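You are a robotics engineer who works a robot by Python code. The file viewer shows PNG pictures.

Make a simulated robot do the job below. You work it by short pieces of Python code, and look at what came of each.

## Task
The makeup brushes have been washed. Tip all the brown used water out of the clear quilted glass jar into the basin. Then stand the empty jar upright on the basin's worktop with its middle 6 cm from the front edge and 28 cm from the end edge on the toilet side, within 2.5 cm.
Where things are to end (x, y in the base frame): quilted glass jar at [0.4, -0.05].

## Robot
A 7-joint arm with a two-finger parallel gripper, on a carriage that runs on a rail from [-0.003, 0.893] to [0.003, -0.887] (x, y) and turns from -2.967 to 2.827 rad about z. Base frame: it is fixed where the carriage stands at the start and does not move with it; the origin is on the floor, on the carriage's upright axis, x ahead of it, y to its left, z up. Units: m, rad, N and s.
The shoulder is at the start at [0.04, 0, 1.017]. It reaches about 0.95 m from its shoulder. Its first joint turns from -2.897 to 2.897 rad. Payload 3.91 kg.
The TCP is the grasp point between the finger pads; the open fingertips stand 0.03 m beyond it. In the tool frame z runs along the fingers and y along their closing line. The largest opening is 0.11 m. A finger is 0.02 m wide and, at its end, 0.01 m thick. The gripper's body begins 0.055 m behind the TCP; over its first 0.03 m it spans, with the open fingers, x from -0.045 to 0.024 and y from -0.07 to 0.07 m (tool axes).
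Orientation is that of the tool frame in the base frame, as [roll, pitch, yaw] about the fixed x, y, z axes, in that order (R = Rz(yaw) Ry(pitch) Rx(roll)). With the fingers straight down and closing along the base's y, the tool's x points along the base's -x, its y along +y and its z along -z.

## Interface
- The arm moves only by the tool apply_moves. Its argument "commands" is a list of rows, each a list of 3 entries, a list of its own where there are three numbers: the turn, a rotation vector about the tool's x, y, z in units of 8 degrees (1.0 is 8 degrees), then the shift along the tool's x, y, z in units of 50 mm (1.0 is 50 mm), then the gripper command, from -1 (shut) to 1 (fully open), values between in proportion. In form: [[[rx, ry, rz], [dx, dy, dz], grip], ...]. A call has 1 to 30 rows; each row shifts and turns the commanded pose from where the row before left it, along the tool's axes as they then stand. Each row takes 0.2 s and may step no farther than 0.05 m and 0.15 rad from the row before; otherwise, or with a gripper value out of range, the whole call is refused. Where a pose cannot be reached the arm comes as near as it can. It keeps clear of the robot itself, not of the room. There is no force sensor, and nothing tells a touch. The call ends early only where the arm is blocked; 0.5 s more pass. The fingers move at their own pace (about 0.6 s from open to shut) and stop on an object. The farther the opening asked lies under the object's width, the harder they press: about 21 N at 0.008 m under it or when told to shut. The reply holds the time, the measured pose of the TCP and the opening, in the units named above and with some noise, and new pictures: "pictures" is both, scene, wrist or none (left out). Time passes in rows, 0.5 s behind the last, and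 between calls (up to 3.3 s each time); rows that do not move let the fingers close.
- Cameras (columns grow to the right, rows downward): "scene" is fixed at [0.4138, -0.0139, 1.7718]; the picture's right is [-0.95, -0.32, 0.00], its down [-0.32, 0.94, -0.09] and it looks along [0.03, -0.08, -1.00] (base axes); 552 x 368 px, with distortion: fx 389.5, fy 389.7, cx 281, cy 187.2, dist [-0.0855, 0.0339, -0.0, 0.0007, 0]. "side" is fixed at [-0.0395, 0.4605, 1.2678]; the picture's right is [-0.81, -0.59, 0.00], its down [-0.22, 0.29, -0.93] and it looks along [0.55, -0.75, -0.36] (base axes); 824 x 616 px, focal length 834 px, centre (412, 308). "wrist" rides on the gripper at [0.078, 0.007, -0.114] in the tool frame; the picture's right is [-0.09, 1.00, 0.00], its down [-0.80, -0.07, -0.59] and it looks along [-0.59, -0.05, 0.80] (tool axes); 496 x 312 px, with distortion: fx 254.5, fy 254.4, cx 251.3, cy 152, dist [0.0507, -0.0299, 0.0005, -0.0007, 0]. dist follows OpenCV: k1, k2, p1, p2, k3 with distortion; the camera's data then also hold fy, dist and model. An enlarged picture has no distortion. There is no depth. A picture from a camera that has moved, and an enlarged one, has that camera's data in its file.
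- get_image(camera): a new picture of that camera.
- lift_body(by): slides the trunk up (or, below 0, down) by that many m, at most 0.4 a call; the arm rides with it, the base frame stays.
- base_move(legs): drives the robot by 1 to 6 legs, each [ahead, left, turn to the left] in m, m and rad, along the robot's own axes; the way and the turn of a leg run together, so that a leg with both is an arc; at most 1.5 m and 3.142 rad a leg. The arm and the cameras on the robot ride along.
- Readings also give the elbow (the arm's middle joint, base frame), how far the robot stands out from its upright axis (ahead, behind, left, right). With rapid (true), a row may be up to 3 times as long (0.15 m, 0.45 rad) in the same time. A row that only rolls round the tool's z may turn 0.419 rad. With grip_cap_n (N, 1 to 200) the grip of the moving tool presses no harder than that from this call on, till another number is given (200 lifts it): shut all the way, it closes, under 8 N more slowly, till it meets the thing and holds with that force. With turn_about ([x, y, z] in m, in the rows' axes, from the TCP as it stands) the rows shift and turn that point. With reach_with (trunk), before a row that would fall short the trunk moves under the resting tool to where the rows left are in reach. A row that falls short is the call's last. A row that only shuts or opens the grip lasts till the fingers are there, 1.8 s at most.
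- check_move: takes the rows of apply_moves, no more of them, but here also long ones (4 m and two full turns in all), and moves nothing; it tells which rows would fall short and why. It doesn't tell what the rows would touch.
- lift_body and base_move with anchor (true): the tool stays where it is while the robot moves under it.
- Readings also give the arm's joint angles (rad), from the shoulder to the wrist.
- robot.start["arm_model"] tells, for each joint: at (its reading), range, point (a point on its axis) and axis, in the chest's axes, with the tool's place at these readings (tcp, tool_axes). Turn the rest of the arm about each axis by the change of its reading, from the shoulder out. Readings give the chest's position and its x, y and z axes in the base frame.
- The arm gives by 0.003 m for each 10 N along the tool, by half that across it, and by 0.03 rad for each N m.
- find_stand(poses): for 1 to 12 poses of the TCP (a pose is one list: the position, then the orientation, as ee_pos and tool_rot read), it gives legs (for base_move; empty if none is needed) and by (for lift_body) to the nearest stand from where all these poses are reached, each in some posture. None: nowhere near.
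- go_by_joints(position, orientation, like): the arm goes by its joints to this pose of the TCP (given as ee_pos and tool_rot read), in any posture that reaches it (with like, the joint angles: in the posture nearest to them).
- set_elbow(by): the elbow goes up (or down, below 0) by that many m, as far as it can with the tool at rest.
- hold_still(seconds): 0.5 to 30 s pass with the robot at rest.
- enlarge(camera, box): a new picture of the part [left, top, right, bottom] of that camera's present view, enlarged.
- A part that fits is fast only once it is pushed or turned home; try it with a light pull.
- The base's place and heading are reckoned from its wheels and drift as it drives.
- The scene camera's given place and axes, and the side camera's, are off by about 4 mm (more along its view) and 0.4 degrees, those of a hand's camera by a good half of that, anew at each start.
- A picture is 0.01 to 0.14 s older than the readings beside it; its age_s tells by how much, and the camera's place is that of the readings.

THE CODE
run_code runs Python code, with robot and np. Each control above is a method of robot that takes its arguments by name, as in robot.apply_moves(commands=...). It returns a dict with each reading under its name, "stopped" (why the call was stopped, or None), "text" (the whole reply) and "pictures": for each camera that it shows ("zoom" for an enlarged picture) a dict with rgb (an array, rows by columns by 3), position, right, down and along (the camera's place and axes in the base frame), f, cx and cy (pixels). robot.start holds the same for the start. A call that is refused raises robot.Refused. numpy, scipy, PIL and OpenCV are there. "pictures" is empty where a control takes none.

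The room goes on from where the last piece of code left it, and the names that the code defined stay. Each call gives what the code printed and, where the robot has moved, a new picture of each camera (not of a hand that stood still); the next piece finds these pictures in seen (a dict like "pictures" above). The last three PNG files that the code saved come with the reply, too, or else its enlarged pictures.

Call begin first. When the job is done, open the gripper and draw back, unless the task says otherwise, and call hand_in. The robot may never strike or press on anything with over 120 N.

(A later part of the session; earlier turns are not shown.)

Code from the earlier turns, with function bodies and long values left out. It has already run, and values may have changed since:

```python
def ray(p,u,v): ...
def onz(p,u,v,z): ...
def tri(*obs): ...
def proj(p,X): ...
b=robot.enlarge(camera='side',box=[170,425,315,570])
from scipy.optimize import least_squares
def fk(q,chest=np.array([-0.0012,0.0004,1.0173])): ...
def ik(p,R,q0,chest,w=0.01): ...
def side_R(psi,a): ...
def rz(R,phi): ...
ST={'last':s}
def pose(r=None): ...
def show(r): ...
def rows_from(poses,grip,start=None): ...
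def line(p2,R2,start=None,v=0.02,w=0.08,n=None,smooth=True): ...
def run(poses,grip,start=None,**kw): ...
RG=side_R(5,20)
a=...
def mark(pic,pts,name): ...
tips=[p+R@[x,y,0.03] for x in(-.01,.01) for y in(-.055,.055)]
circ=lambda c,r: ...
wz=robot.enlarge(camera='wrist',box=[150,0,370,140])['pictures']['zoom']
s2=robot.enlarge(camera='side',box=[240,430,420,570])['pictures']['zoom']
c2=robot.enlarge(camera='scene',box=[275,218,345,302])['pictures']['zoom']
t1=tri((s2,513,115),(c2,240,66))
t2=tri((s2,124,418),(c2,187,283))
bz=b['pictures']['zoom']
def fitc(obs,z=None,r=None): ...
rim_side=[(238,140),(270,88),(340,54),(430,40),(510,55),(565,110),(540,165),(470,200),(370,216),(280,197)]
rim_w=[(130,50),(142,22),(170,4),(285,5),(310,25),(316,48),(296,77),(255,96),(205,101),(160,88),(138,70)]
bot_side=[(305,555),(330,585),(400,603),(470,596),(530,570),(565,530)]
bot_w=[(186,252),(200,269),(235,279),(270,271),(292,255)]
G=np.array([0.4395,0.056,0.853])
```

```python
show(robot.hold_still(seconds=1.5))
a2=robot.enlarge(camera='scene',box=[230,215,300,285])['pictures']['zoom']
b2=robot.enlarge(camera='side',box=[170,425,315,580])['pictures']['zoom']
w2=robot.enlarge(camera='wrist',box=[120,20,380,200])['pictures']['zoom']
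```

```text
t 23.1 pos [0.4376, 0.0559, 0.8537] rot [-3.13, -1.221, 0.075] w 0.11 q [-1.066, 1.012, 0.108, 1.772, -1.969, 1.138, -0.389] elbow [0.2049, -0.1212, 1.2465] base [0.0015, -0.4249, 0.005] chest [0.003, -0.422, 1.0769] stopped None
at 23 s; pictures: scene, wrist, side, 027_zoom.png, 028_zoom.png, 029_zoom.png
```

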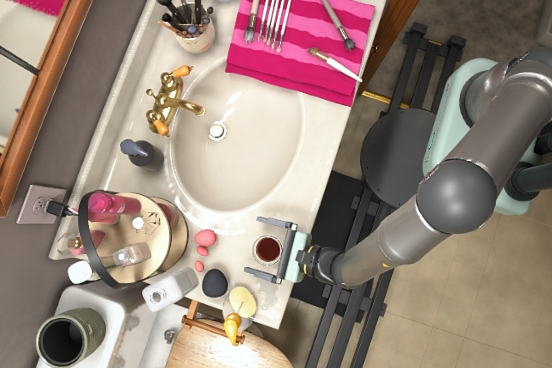

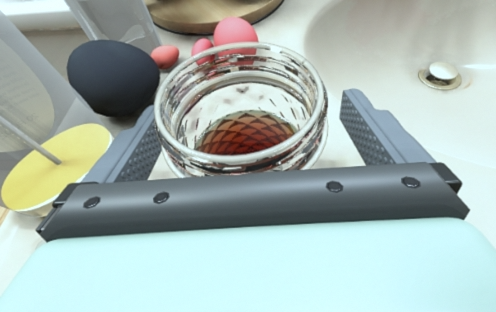

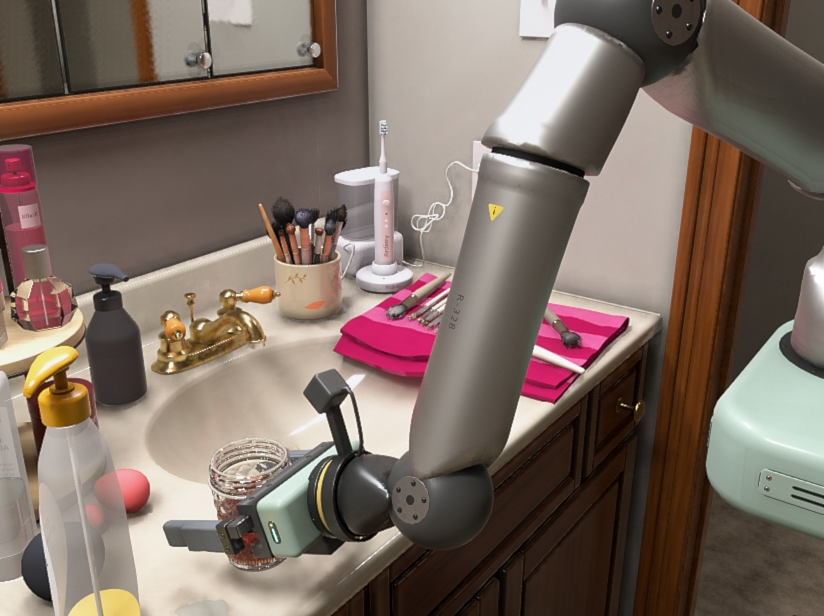

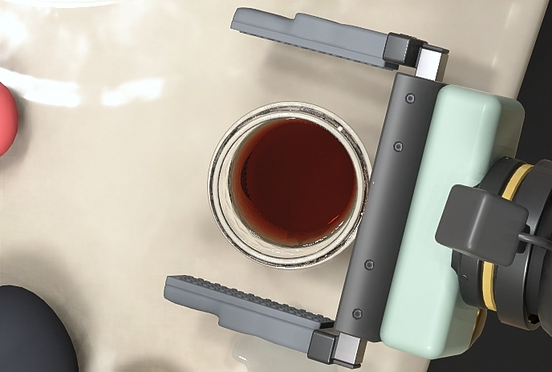

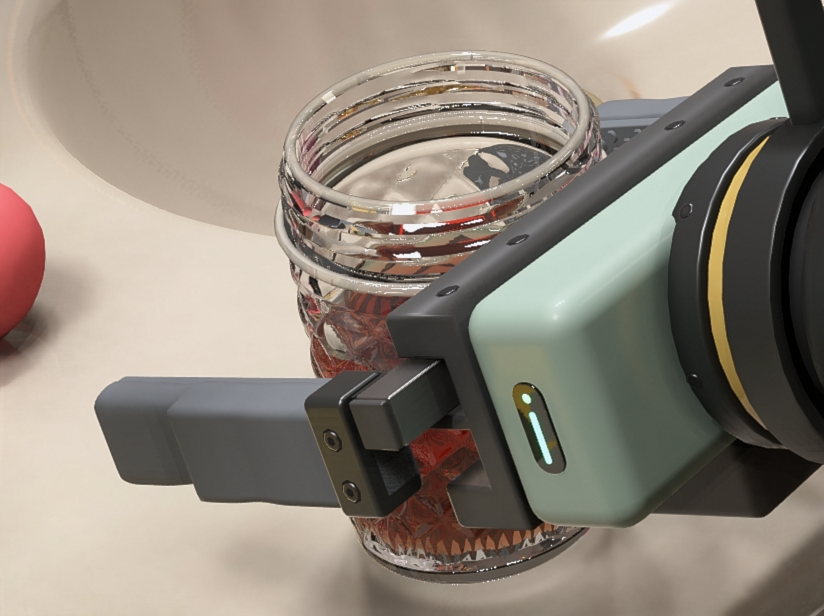

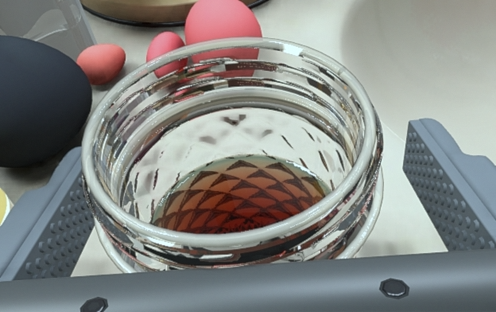

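```python
rim2=[(283,150),(305,100),(370,64),(465,50),(545,66),(593,115),(565,170),(500,201),(410,215),(325,200)]
bot2=[(355,535),(385,567),(450,584),(520,573),(570,545)]
print('rim side',fitc([(b2,rim2)],z=.899));print('bot side',fitc([(b2,bot2)],z=.805))
rw2=[(81,150),(105,92),(165,54),(255,38),(330,60),(375,115),(362,178),(305,222),(215,247),(130,232),(92,195)]
print('rim wrist',fitc([(w2,rw2)],z=.899),fitc([(w2,rw2)],r=.0323))
print('flange scene now',fitc([(a2,[(207,185),(290,101),(290,268),(231,126),(231,244),(349,126)])],z=.878))
# first picture
K=dict(a2);print('flange scene before',fitc([(K,[(181,176),(265,92),(265,261),(349,176)])],z=.878))
p,R=pose();print(p)
```

```text
rim side (array([0.4249, 0.0564, 0.9   , 0.0324]), np.float64(0.0006981951506634734))
bot side (array([0.4224, 0.0565, 0.9   , 0.0265]), np.float64(0.00014628129759766337))
rim wrist (array([0.4313, 0.0556, 0.9   , 0.0313]), np.float64(0.0006965738228504222)) (array([0.4335, 0.056 , 0.8969, 0.033 ]), np.float64(0.0007243160796255102))
flange scene now (array([0.4218, 0.0575, 0.9   , 0.0356]), np.float64(9.724817632142391e-05))
flange scene before (array([0.433 , 0.0577, 0.9   , 0.0361]), np.float64(7.099933474796066e-05))
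[0.4376 0.0559 0.8537]
at 23 s; pictures: none, as the robot has not moved
```

```python
G=np.array([0.4285,0.0555,0.853])
run(line(G,RG,n=5),1)
a3=robot.enlarge(camera='scene',box=[230,215,300,285])['pictures']['zoom']
b3=robot.enlarge(camera='side',box=[170,425,315,580])['pictures']['zoom']
w3=robot.enlarge(camera='wrist',box=[120,20,380,200])['pictures']['zoom']
```

```text
t 24.4 pos [0.43, 0.0547, 0.8521] rot [-3.13, -1.221, 0.075] w 0.11 q [-1.077, 1.011, 0.113, 1.785, -1.962, 1.15, -0.379] elbow [0.1993, -0.1196, 1.2486] base [0.0015, -0.4249, 0.005] chest [0.0029, -0.422, 1.0769] stopped None
  err [ 0.0015 -0.0008 -0.0009] [ 0.22  0.06 -0.08]
at 24 s; pictures: scene, wrist, side, 032_zoom.png, 033_zoom.png, 034_zoom.png
```

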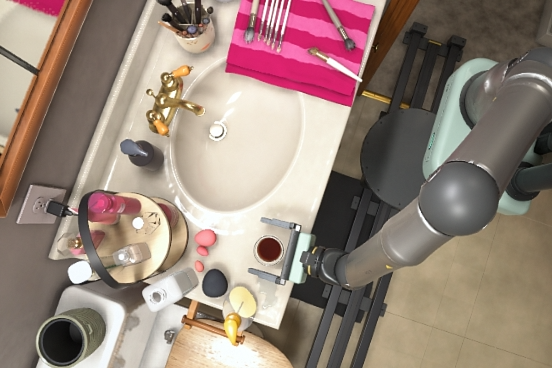

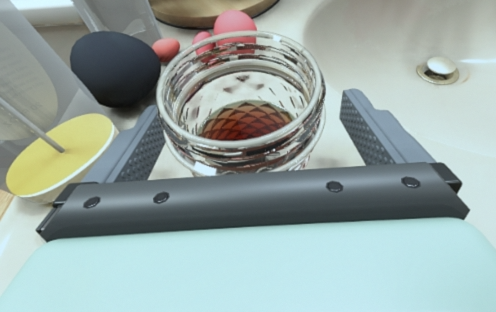

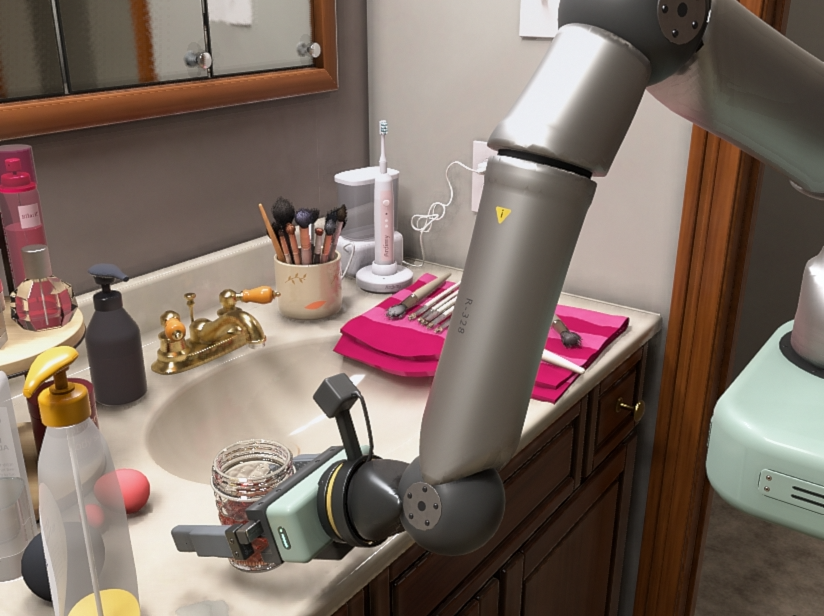

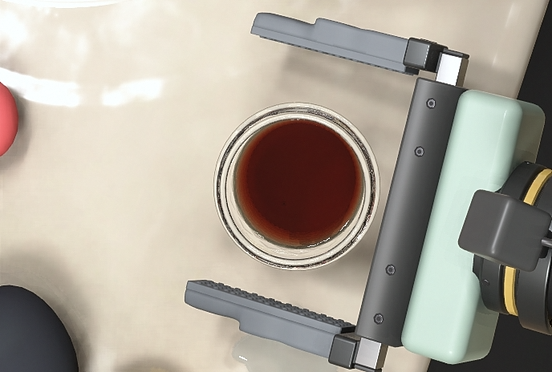

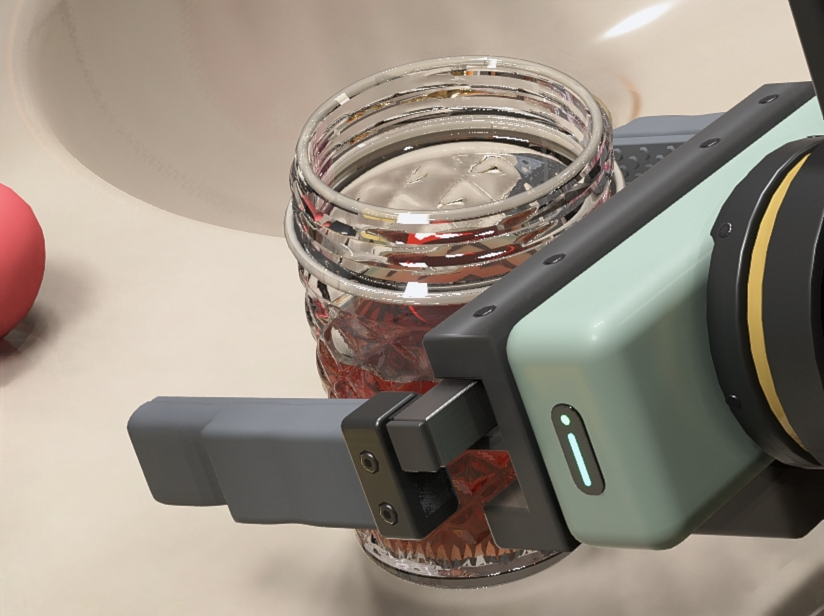

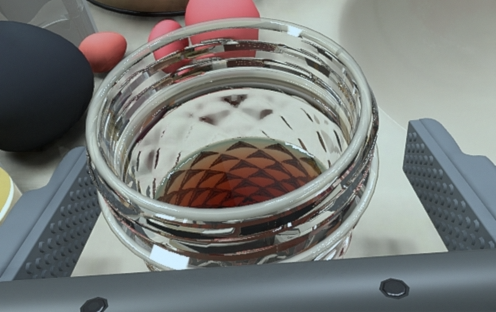

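```python
G=np.array([0.4265,0.0560,0.853])
run(line(G,RG,n=3),1)
Z=[[0,0,0],[0,0,0]]
r=robot.apply_moves(commands=[Z+[g] for g in (0.6,0.4,0.3,0.2,0.1,0.0)]+[Z+[-1],Z+[-1]]);show(r)
a4=robot.enlarge(camera='scene',box=[230,215,300,285])['pictures']['zoom']
b4=robot.enlarge(camera='side',box=[170,425,315,580])['pictures']['zoom']
w4=robot.enlarge(camera='wrist',box=[120,20,380,200])['pictures']['zoom']
```

```text
t 25.3 pos [0.426, 0.0547, 0.8533] rot [3.128, -1.223, 0.108] w 0.11 q [-1.084, 1.009, 0.113, 1.794, -1.965, 1.155, -0.382] elbow [0.2001, -0.1221, 1.249] base [0.0015, -0.4249, 0.005] chest [0.003, -0.422, 1.0769] stopped None
  err [-0.0005 -0.0013  0.0003] [-0.26 -0.1   0.46]
t 27.2 pos [0.4259, 0.055, 0.8534] rot [3.123, -1.221, 0.114] w 0.0646 q [-1.084, 1.009, 0.113, 1.792, -1.963, 1.155, -0.384] elbow [0.1975, -0.1153, 1.2521] base [0.0015, -0.4249, 0.005] chest [0.003, -0.422, 1.0769] stopped None
at 27 s; pictures: scene, wrist, side, 038_zoom.png, 039_zoom.png, 040_zoom.png
```

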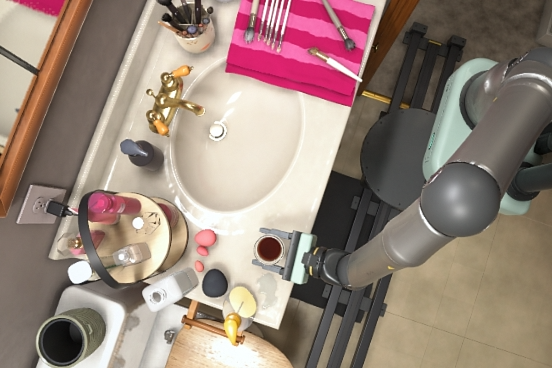

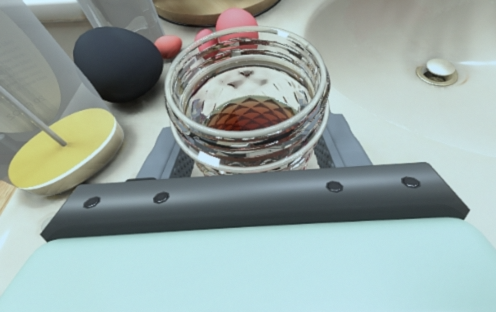

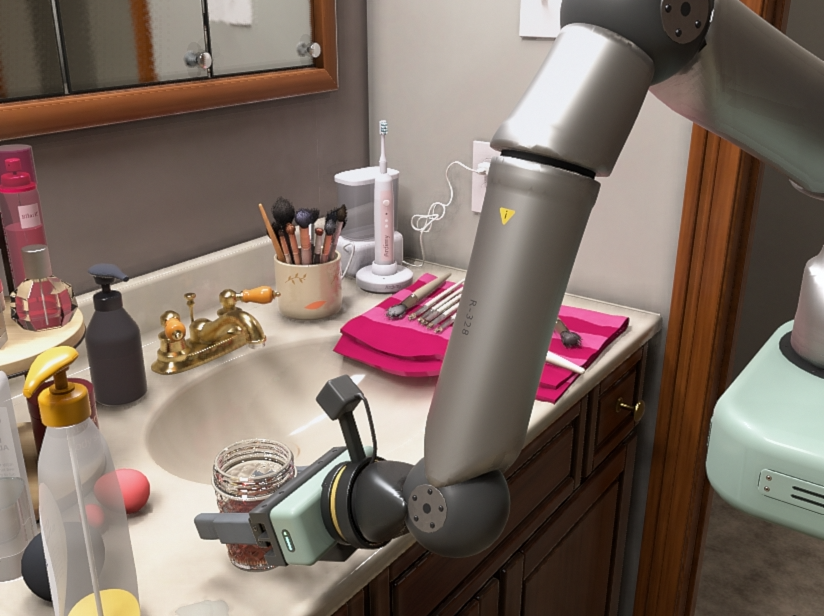

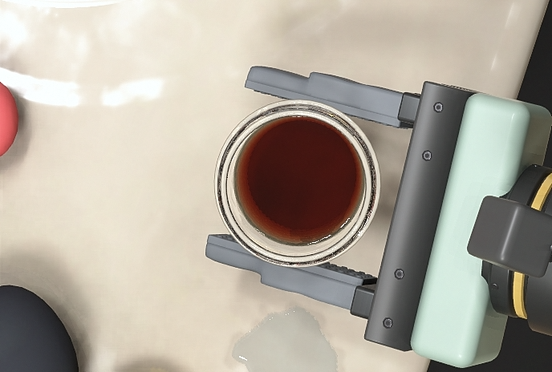

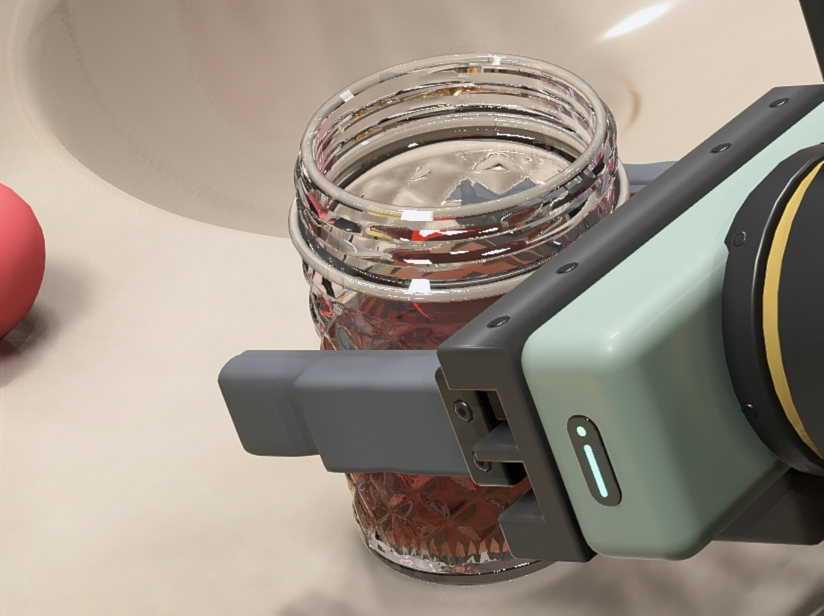

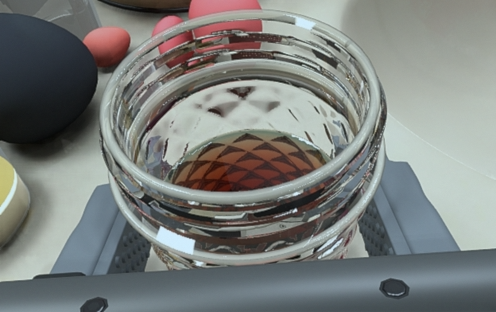

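```python
PG,RGm=pose()
run(line(PG+[0,0,0.05],RG,v=0.008),-1)
w5=robot.enlarge(camera='wrist',box=[120,20,380,200])['pictures']['zoom']
b5=robot.enlarge(camera='side',box=[150,360,400,600])['pictures']['zoom']
```

```text
t 29.7 pos [0.4257, 0.0562, 0.9031] rot [-3.127, -1.228, 0.074] w 0.0646 q [-1.08, 0.894, 0.122, 1.836, -1.922, 1.14, -0.445] elbow [0.1887, -0.1393, 1.2872] base [0.0015, -0.4249, 0.005] chest [0.0031, -0.4219, 1.0769] stopped None
  err [-0.0002  0.0012 -0.0003] [ 0.31 -0.34  0.03]
at 30 s; pictures: scene, wrist, side, 043_zoom.png, 044_zoom.png
```

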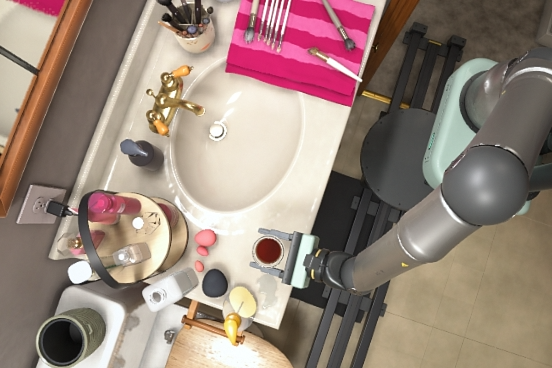

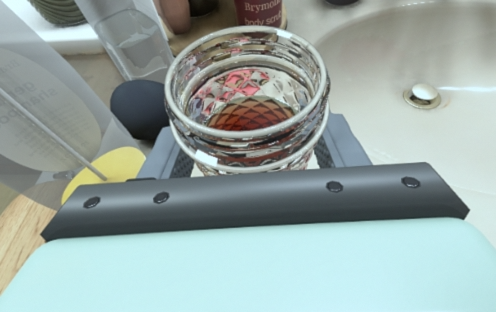

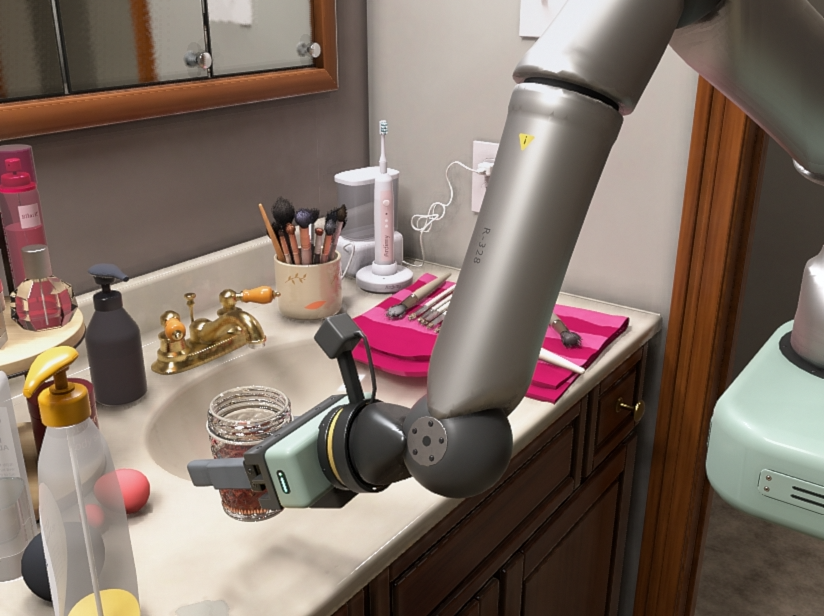

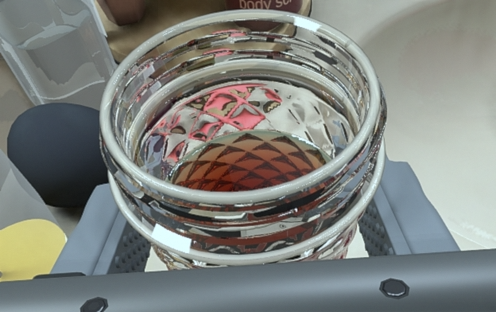

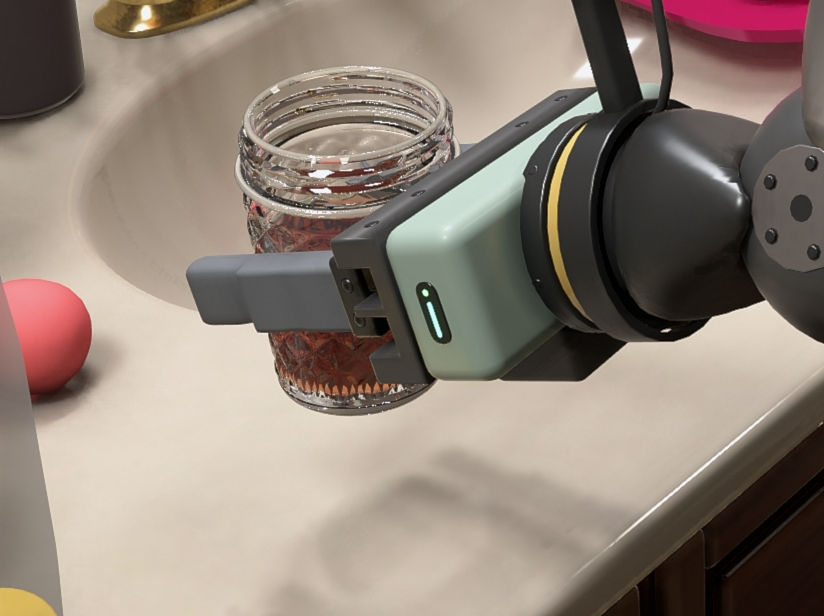

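```python
u_t=RGm.T@np.array([0,0,1.]);c_t=RGm.T@np.array([0.002,0,0])
RP=side_R(3,20)
hand=np.array([[x,y,z] for x in(-.045,.024) for y in(-.07,.07) for z in(-.055,-.085)]+[[x,y,z] for x in(.06,.10) for y in(-.02,.03) for z in(-.095,-.135)]+[[x,y,.03] for x in(-.01,.01) for y in(-.045,.045)]+[[x,y,-.115] for x in(-.06,.03) for y in(-.06,.06)])
def pour_pose(phi,LIP=np.array([0.592,-0.172]),ztcp=0.878):
    def off(f):
        R=rz(RP,f);u=R@u_t;d=np.array([0,0,-1.])+u*u[2];d/=np.linalg.norm(d)
        return R@c_t+u*0.045+d*0.031,u
    o,_=off(max(phi,30));R=rz(RP,phi)
    p=np.array([LIP[0]-o[0],LIP[1]-o[1],ztcp])
    return p,R
CH=np.array(ST['last']['chest position']);q=np.array(ST['last']['joint angles'])
for f in (0,30,45,60,75,90,105,120,135,150):
    p,R=pour_pose(f);u=R@u_t;H=p+hand@R.T;i=H[:,2].argmin()
    d=np.array([0,0,-1.])+u*u[2];d/=np.linalg.norm(d)+1e-9
    q,e=ik(p,R,q,CH,0.004)
    print(f,'tilt',round(np.degrees(np.arccos(u[2]))),'tcp',p.round(3),'lip',(p+u*.045+d*.031).round(3),'foot',(p-u*.049).round(3),'low',H[i].round(3),'q',q.round(2))
p0,R0_=pour_pose(0)
mid=line(p0+[0,0,0.025],R0_,v=0.016)
print(robot.check_move(commands=rows_from(line(p0,R0_,n=3,smooth=False)+[pour_pose(f) for f in range(15,151,15)],-1))['text'])
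run(mid,-1)
```

```text
0 tilt 0 tcp [ 0.592 -0.123  0.878] lip [ 0.59  -0.154  0.923] foot [ 0.592 -0.123  0.829] low [ 0.521 -0.057  0.855] q [-0.7   0.9  -0.02  1.96 -2.42  0.99 -0.19]
30 tilt 29 tcp [ 0.592 -0.123  0.878] lip [ 0.59  -0.172  0.903] foot [ 0.593 -0.1    0.835] low [ 0.517 -0.165  0.827] q [-0.58  0.91  0.12  1.96 -2.44  1.05  0.25]
45 tilt 43 tcp [ 0.595 -0.118  0.878] lip [ 0.59  -0.171  0.89 ] foot [ 0.598 -0.085  0.842] low [ 0.516 -0.14   0.82 ] q [-0.52  0.92  0.19  1.94 -2.44  1.08  0.46]
60 tilt 56 tcp [ 0.598 -0.117  0.878] lip [ 0.59  -0.171  0.877] foot [ 0.604 -0.077  0.851] low [ 0.518 -0.118  0.819] q [-0.47  0.93  0.26  1.93 -2.45  1.1   0.67]
75 tilt 70 tcp [ 0.601 -0.12   0.878] lip [ 0.59  -0.171  0.864] foot [ 0.611 -0.075  0.861] low [ 0.521 -0.098  0.822] q [-0.4   0.95  0.33  1.92 -2.47  1.13  0.89]
90 tilt 84 tcp [ 0.604 -0.125  0.878] lip [ 0.59  -0.171  0.852] foot [ 0.617 -0.078  0.873] low [ 0.616 -0.114  0.825] q [-0.34  0.96  0.4   1.93 -2.5   1.16  1.11]
105 tilt 97 tcp [ 0.605 -0.133  0.878] lip [ 0.59  -0.171  0.842] foot [ 0.623 -0.088  0.884] low [ 0.618 -0.131  0.824] q [-0.26  0.98  0.46  1.94 -2.53  1.19  1.34]
120 tilt 109 tcp [ 0.605 -0.143  0.878] lip [ 0.59  -0.172  0.834] foot [ 0.627 -0.102  0.894] low [ 0.618 -0.129  0.826] q [-0.19  1.    0.53  1.96 -2.57  1.22  1.56]
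135 tilt 121 tcp [ 0.604 -0.153  0.878] lip [ 0.59  -0.172  0.828] foot [ 0.629 -0.12   0.903] low [ 0.486 -0.209  0.824] q [-0.11  1.02  0.6   1.98 -2.61  1.26  1.77]
150 tilt 131 tcp [ 0.601 -0.163  0.878] lip [ 0.59  -0.172  0.825] foot [ 0.629 -0.139  0.91 ] low [ 0.479 -0.193  0.815] q [-0.03  1.06  0.68  2.01 -2.64  1.29  1.99]
every row is in reach
t 34.6 pos [0.5924, -0.125, 0.904] rot [3.131, -1.219, 0.055] w 0.0645 q [-0.716, 0.84, -0.044, 1.97, -2.395, 0.944, -0.216] elbow [0.2738, -0.2217, 1.3005] base [0.0015, -0.4249, 0.005] chest [0.0032, -0.422, 1.0768] stopped None
  err [ 0.0003 -0.0021  0.001 ] [-0.22  0.15 -0.42]
at 35 s; pictures: scene, wrist, side
```

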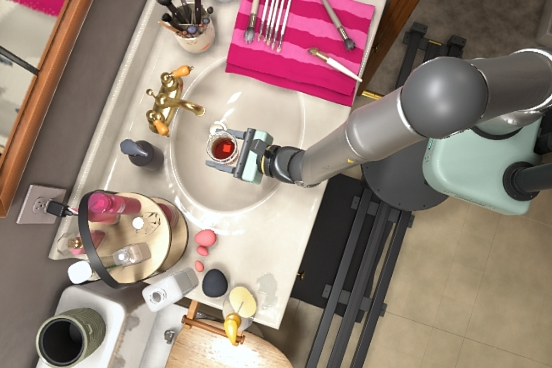

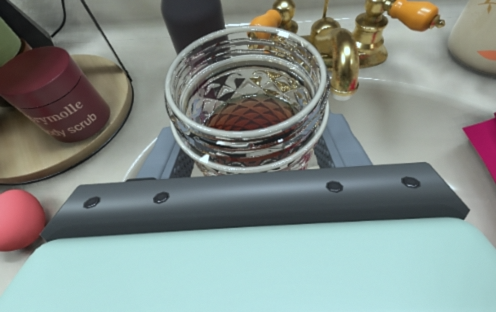

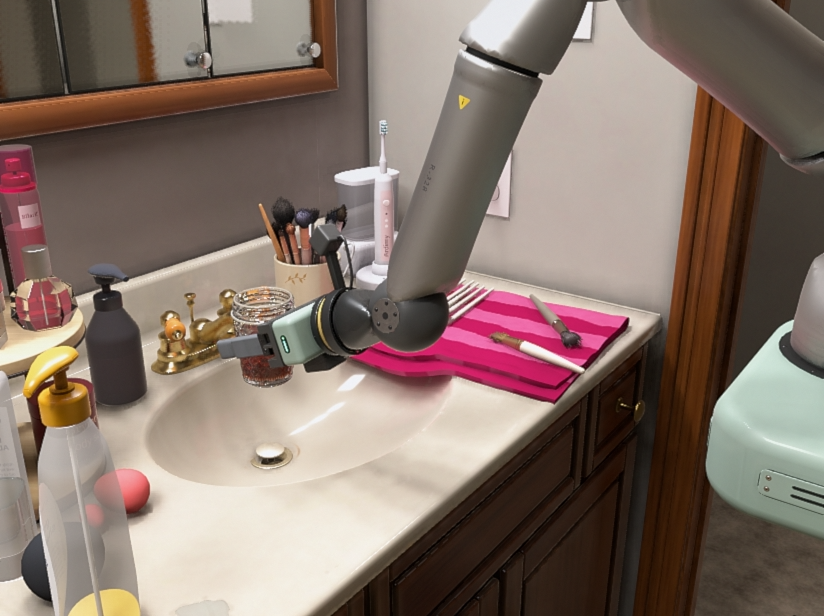

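```python
path=line(p0,R0_,n=5)+[pour_pose(f) for f in list(np.arange(3,40,3))+list(np.arange(41,60,1.5))]
run(path[:18],-1)
r=run(path[18:],-1,start=path[17])
b6=robot.enlarge(camera='side',box=[130,270,470,520])['pictures']['zoom']
a6=robot.enlarge(camera='scene',box=[150,60,330,220])['pictures']['zoom']
```

```text
t 38.4 pos [0.5935, -0.1201, 0.8781] rot [-2.093, -0.822, -1.12] w 0.0645 q [-0.562, 0.913, 0.145, 1.941, -2.433, 1.059, 0.382] elbow [0.3121, -0.2456, 1.2777] base [0.0015, -0.4249, 0.005] chest [0.0033, -0.422, 1.0768] stopped None
  err [-0.0002 -0.0003  0.0001] [-0.13 -0.16  0.02]
t 41.5 pos [0.5972, -0.1173, 0.8778] rot [-1.969, -0.506, -1.312] w 0.0645 q [-0.485, 0.93, 0.237, 1.927, -2.456, 1.093, 0.674] elbow [0.3265, -0.2635, 1.2762] base [0.0015, -0.4249, 0.005] chest [0.003, -0.422, 1.0768] stopped None
  err [-0.0006  0.     -0.0002] [-0.   -0.17  0.31]
at 42 s; pictures: scene, wrist, side, 051_zoom.png, 052_zoom.png
```

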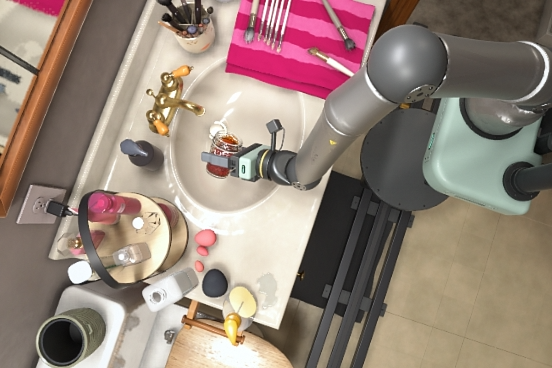

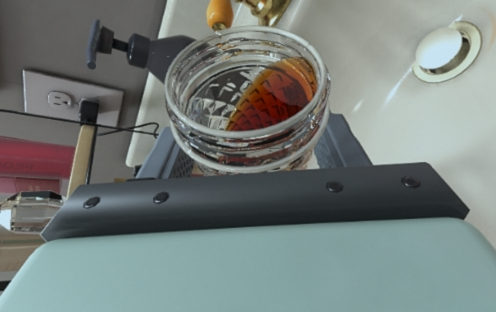

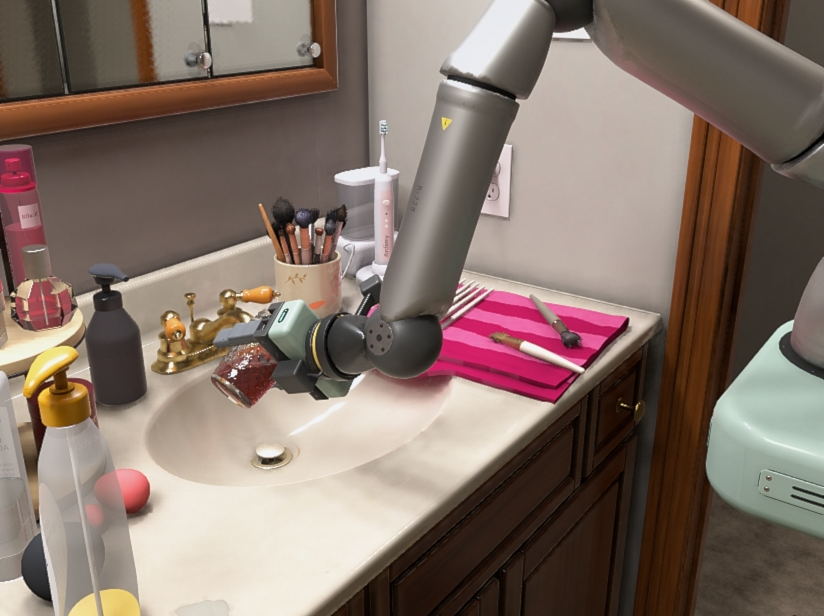

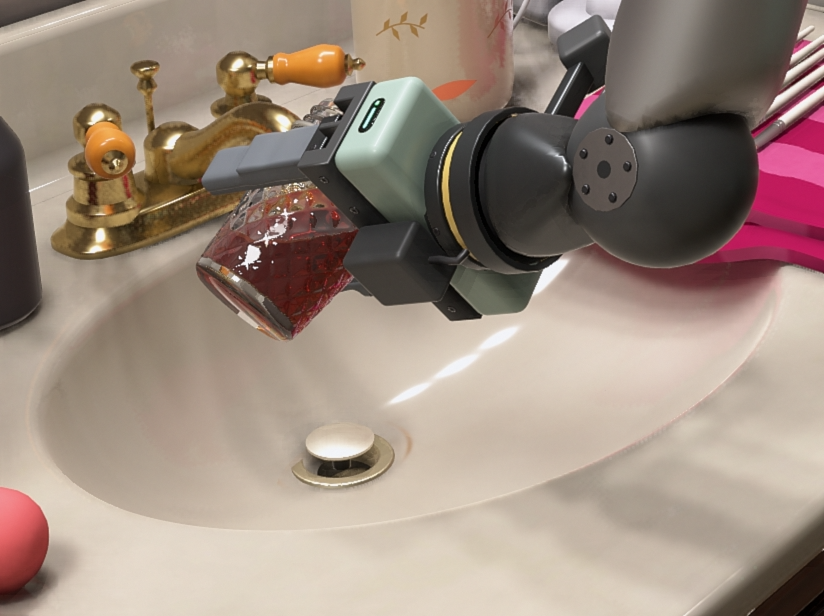

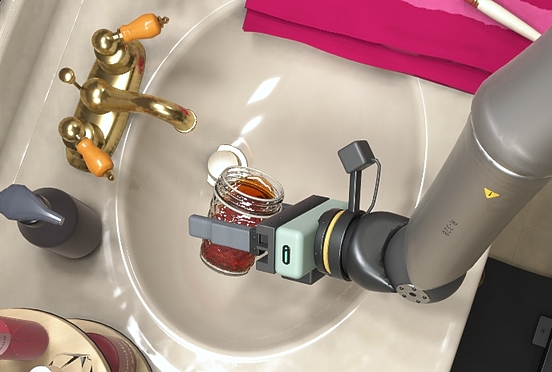

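```python
last=path[-1]
path=[pour_pose(f) for f in np.arange(60,82,1.1)]
run(path,-1,start=last)
b6=robot.enlarge(camera='side',box=[130,270,470,520])['pictures']['zoom']
a6=robot.enlarge(camera='scene',box=[150,60,330,220])['pictures']['zoom']
```

```text
t 46.9 pos [0.6006, -0.1213, 0.8776] rot [-1.921, -0.15, -1.461] w 0.0645 q [-0.394, 0.951, 0.333, 1.923, -2.484, 1.133, 0.995] elbow [0.3436, -0.284, 1.2659] base [0.0015, -0.4249, 0.005] chest [0.0032, -0.422, 1.0768] stopped None
  err [-0.0015  0.0001 -0.0004] [-0.03 -0.17  0.18]
at 47 s; pictures: scene, wrist, side, 055_zoom.png, 056_zoom.png
```

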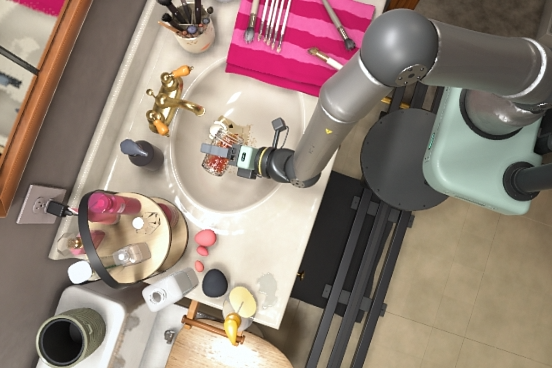

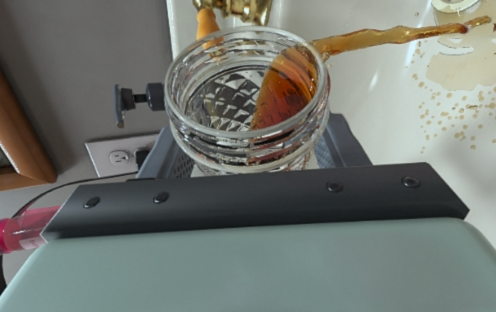

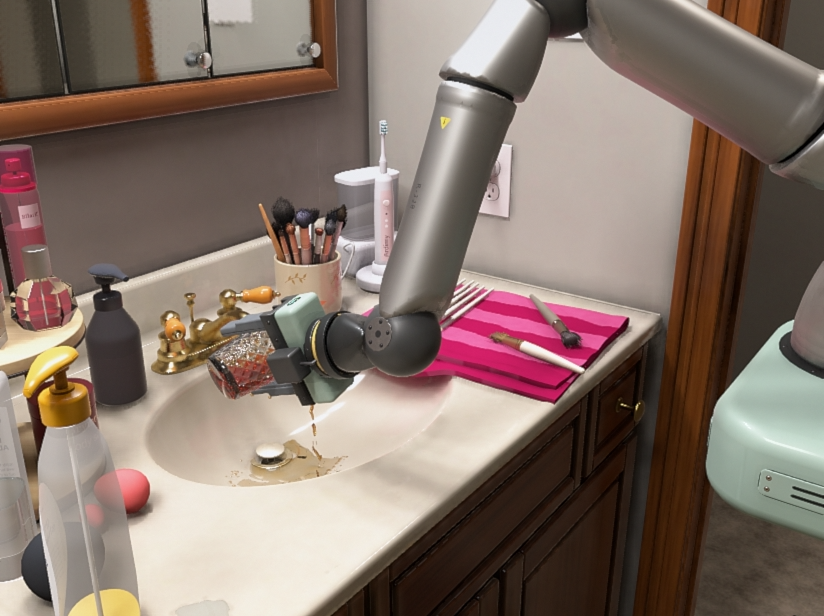

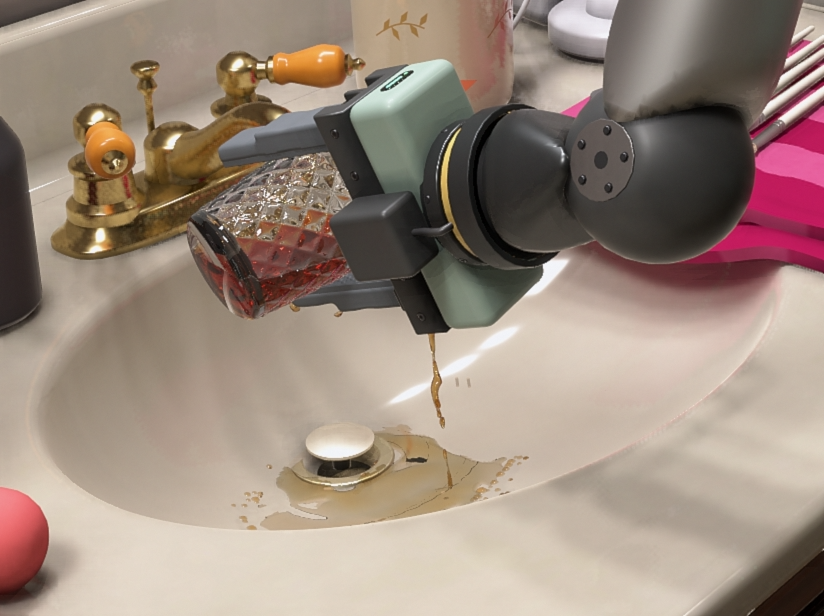

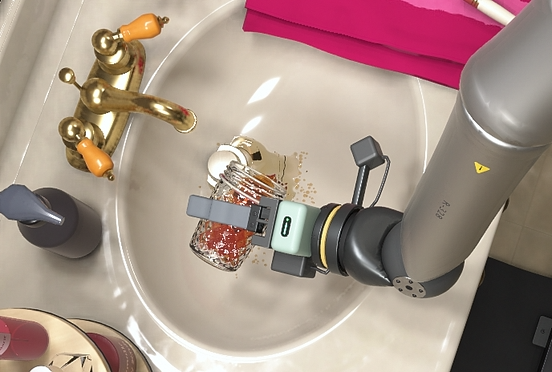

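```python
last=path[-1]
path=[pour_pose(f) for f in list(np.arange(83,104,1.6))+list(np.arange(106,146,3))]
run(path,-1,start=last)
show(robot.hold_still(seconds=4))
b6=robot.enlarge(camera='side',box=[130,270,470,520])['pictures']['zoom']
a6=robot.enlarge(camera='scene',box=[150,60,330,220])['pictures']['zoom']
w6=robot.enlarge(camera='wrist',box=[120,0,400,200])['pictures']['zoom']
```

```text
t 56.4 pos [0.6023, -0.1606, 0.8777] rot [-2.133, 0.88, -1.964] w 0.0643 q [-0.077, 1.028, 0.62, 2.002, -2.634, 1.264, 1.944] elbow [0.3796, -0.3762, 1.2449] base [0.0015, -0.4249, 0.005] chest [0.003, -0.422, 1.0768] stopped None
  err [ 0.     -0.0007 -0.0003] [ 0.04 -0.14  0.36]
t 60.4 pos [0.6025, -0.1607, 0.8777] rot [-2.133, 0.88, -1.963] w 0.0643 q [-0.077, 1.028, 0.618, 2.002, -2.634, 1.264, 1.944] elbow [0.3808, -0.3759, 1.2415] base [0.0015, -0.4249, 0.005] chest [0.0031, -0.422, 1.0768] stopped None
at 60 s; pictures: scene, wrist, side, 060_zoom.png, 061_zoom.png, 062_zoom.png
```

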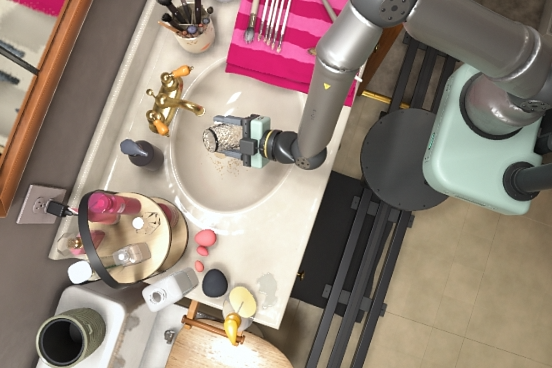

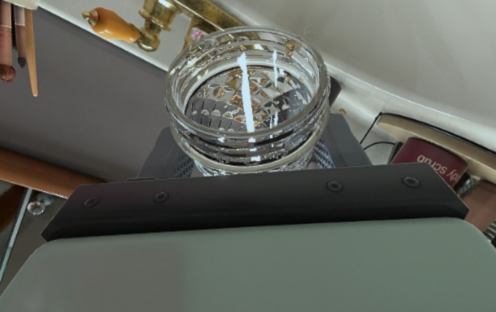

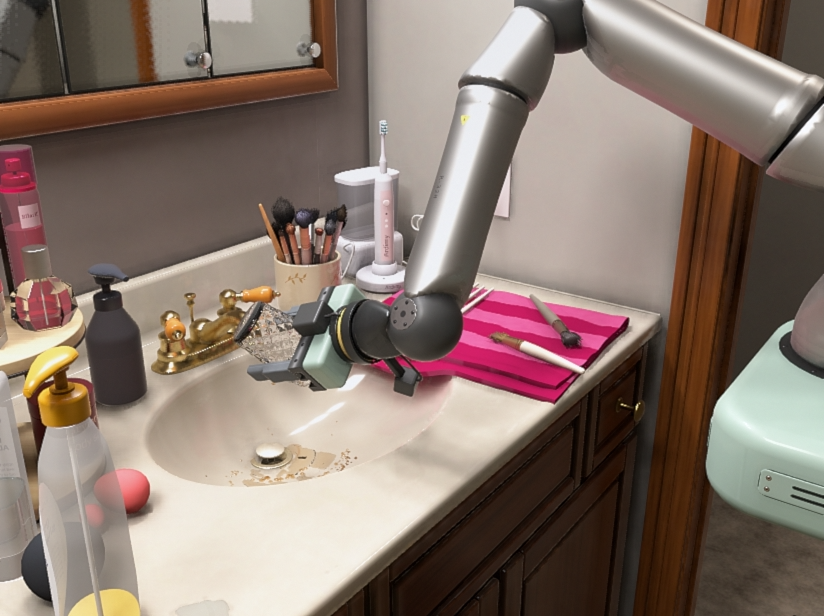

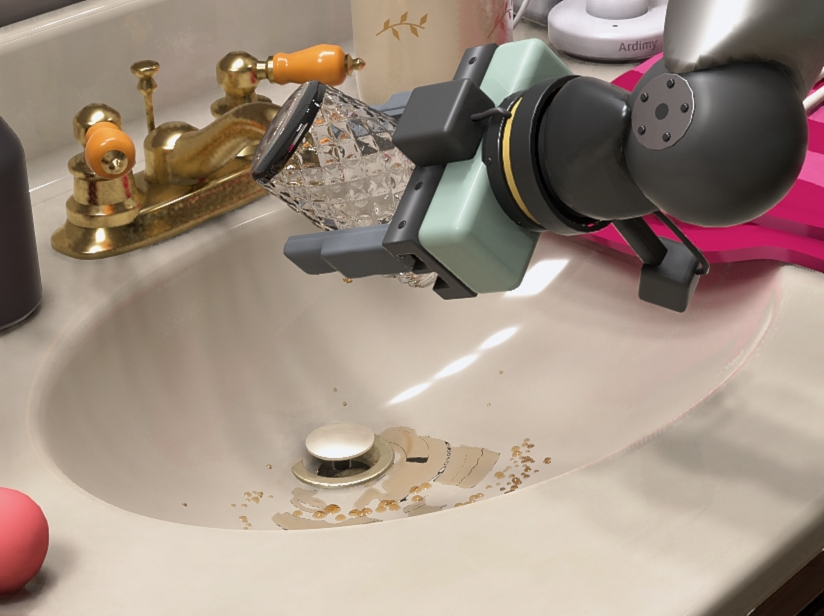

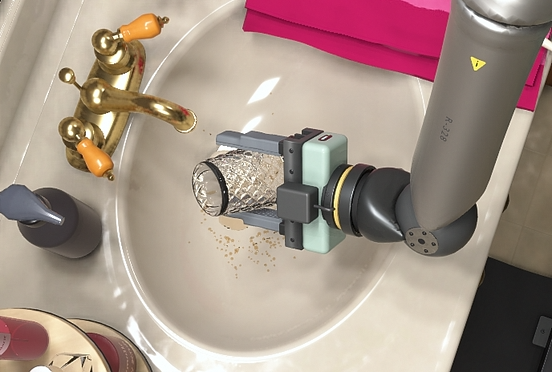

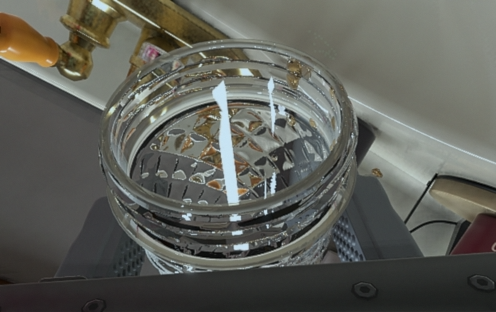

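```python
last=path[-1];pl,Rl=last
up=(pl+[0,0,0.022],Rl)
run([up,last,up,last,last],-1,start=last)
show(robot.hold_still(seconds=3))
w7=robot.enlarge(camera='wrist',box=[120,0,400,200])['pictures']['zoom']
path=[pour_pose(f) for f in np.linspace(142,0,27)]
run(path,-1,start=last)
show(robot.hold_still(seconds=4))
b7=robot.enlarge(camera='side',box=[190,280,380,430])['pictures']['zoom']
w8=robot.enlarge(camera='wrist',box=[120,20,380,200])['pictures']['zoom']
```

```text
t 61.7 pos [0.6007, -0.1593, 0.8757] rot [-2.133, 0.88, -1.964] w 0.0643 q [-0.082, 1.031, 0.618, 2.002, -2.63, 1.269, 1.946] elbow [0.3822, -0.3728, 1.2464] base [0.0015, -0.4249, 0.005] chest [0.0031, -0.422, 1.0768] stopped None
  err [-0.0016  0.0006 -0.0023] [ 0.04 -0.14  0.36]
t 64.7 pos [0.6007, -0.1593, 0.8756] rot [-2.133, 0.88, -1.963] w 0.0643 q [-0.082, 1.031, 0.618, 2.002, -2.63, 1.269, 1.946] elbow [0.3821, -0.371, 1.244] base [0.0015, -0.4249, 0.005] chest [0.0031, -0.422, 1.0768] stopped None
t 70.5 pos [0.5926, -0.1225, 0.8785] rot [-3.133, -1.222, 0.042] w 0.0643 q [-0.724, 0.901, -0.052, 1.953, -2.419, 0.97, -0.166] elbow [0.283, -0.2114, 1.2816] base [0.0015, -0.4249, 0.005] chest [0.003, -0.422, 1.0768] stopped None
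  err [0.0005 0.0004 0.0005] [ 0.17 -0.01 -0.13]
t 74.5 pos [0.5926, -0.1224, 0.8785] rot [-3.127, -1.223, 0.036] w 0.0643 q [-0.723, 0.902, -0.051, 1.951, -2.419, 0.972, -0.164] elbow [0.283, -0.2114, 1.2816] base [0.0015, -0.4249, 0.005] chest [0.0031, -0.422, 1.0768] stopped None
at 75 s; pictures: scene, wrist, side, 066_zoom.png, 069_zoom.png, 070_zoom.png
```

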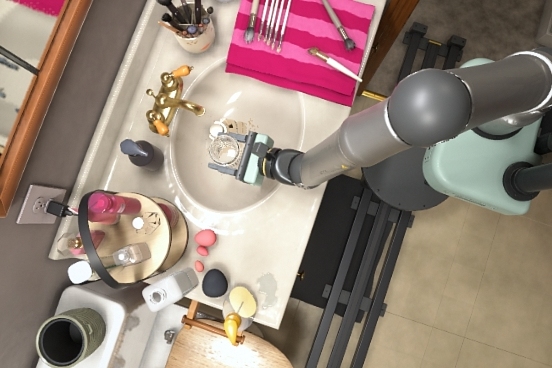

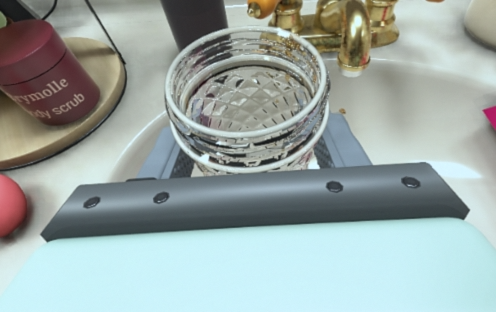

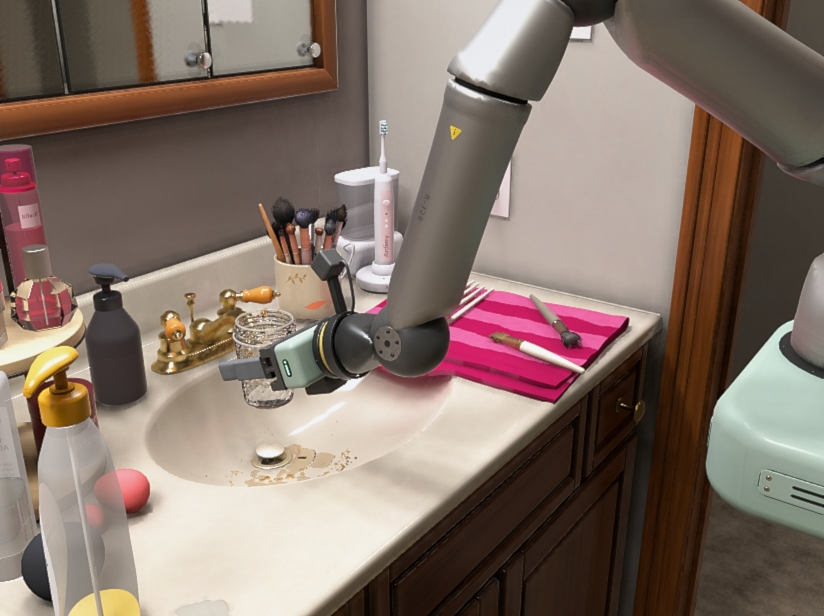

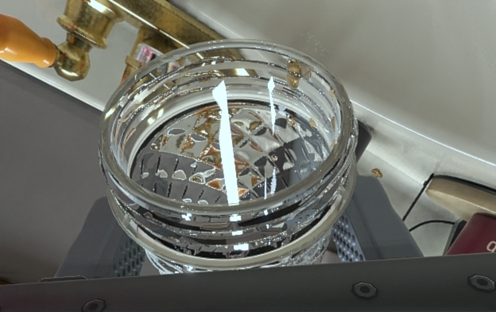

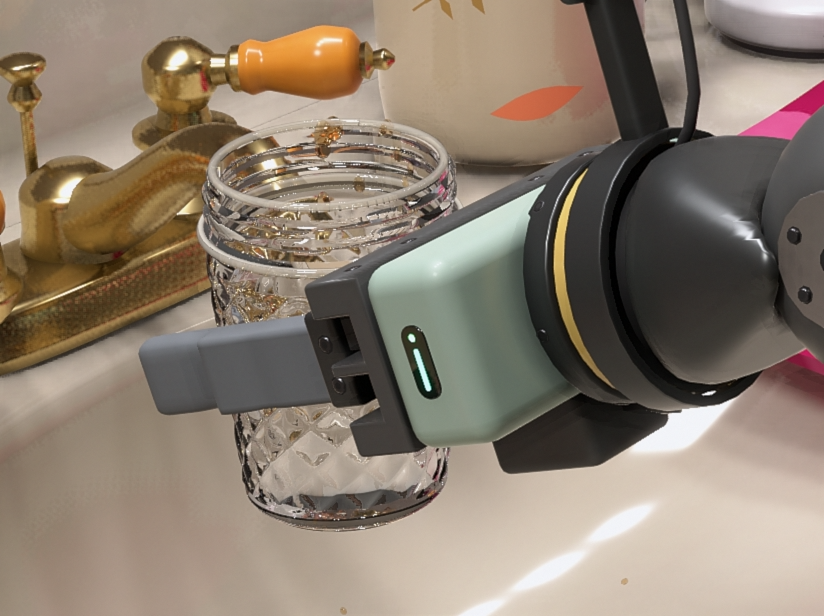

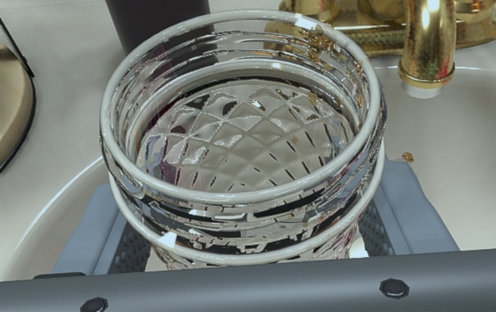

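```python
PL=np.array([0.398,-0.046,PG[2]])
p,R=pose()
path=line(p+[0,0,0.015],RG,n=3);path+=line(PL+[0,0,0.035],RG,start=path[-1],v=0.02)
run(path,-1)
run(line(PL+[0,0,0.012],RG,n=5),-1)
a9=robot.enlarge(camera='scene',box=[240,165,340,265])['pictures']['zoom']
b9=robot.enlarge(camera='side',box=[250,350,480,560])['pictures']['zoom']
w9=robot.enlarge(camera='wrist',box=[120,20,380,200])['pictures']['zoom']
```

```text
t 78.6 pos [0.3978, -0.0488, 0.8866] rot [3.135, -1.224, 0.098] w 0.0643 q [-1.026, 0.826, 0.126, 2.178, -2.068, 1.234, -0.182] elbow [0.197, -0.1598, 1.3066] base [0.0015, -0.4249, 0.005] chest [0.003, -0.422, 1.0768] stopped None
  err [-0.0002 -0.0028 -0.0018] [-0.12 -0.14  0.26]
t 79.8 pos [0.3979, -0.0466, 0.8666] rot [3.135, -1.224, 0.096] w 0.0643 q [-1.031, 0.887, 0.122, 2.149, -2.079, 1.25, -0.154] elbow [0.1989, -0.1498, 1.2889] base [0.0015, -0.4249, 0.005] chest [0.0031, -0.4219, 1.0768] stopped None
  err [-0.0001 -0.0006  0.0012] [-0.12 -0.14  0.15]
at 80 s; pictures: scene, wrist, side, 074_zoom.png, 075_zoom.png, 076_zoom.png
```

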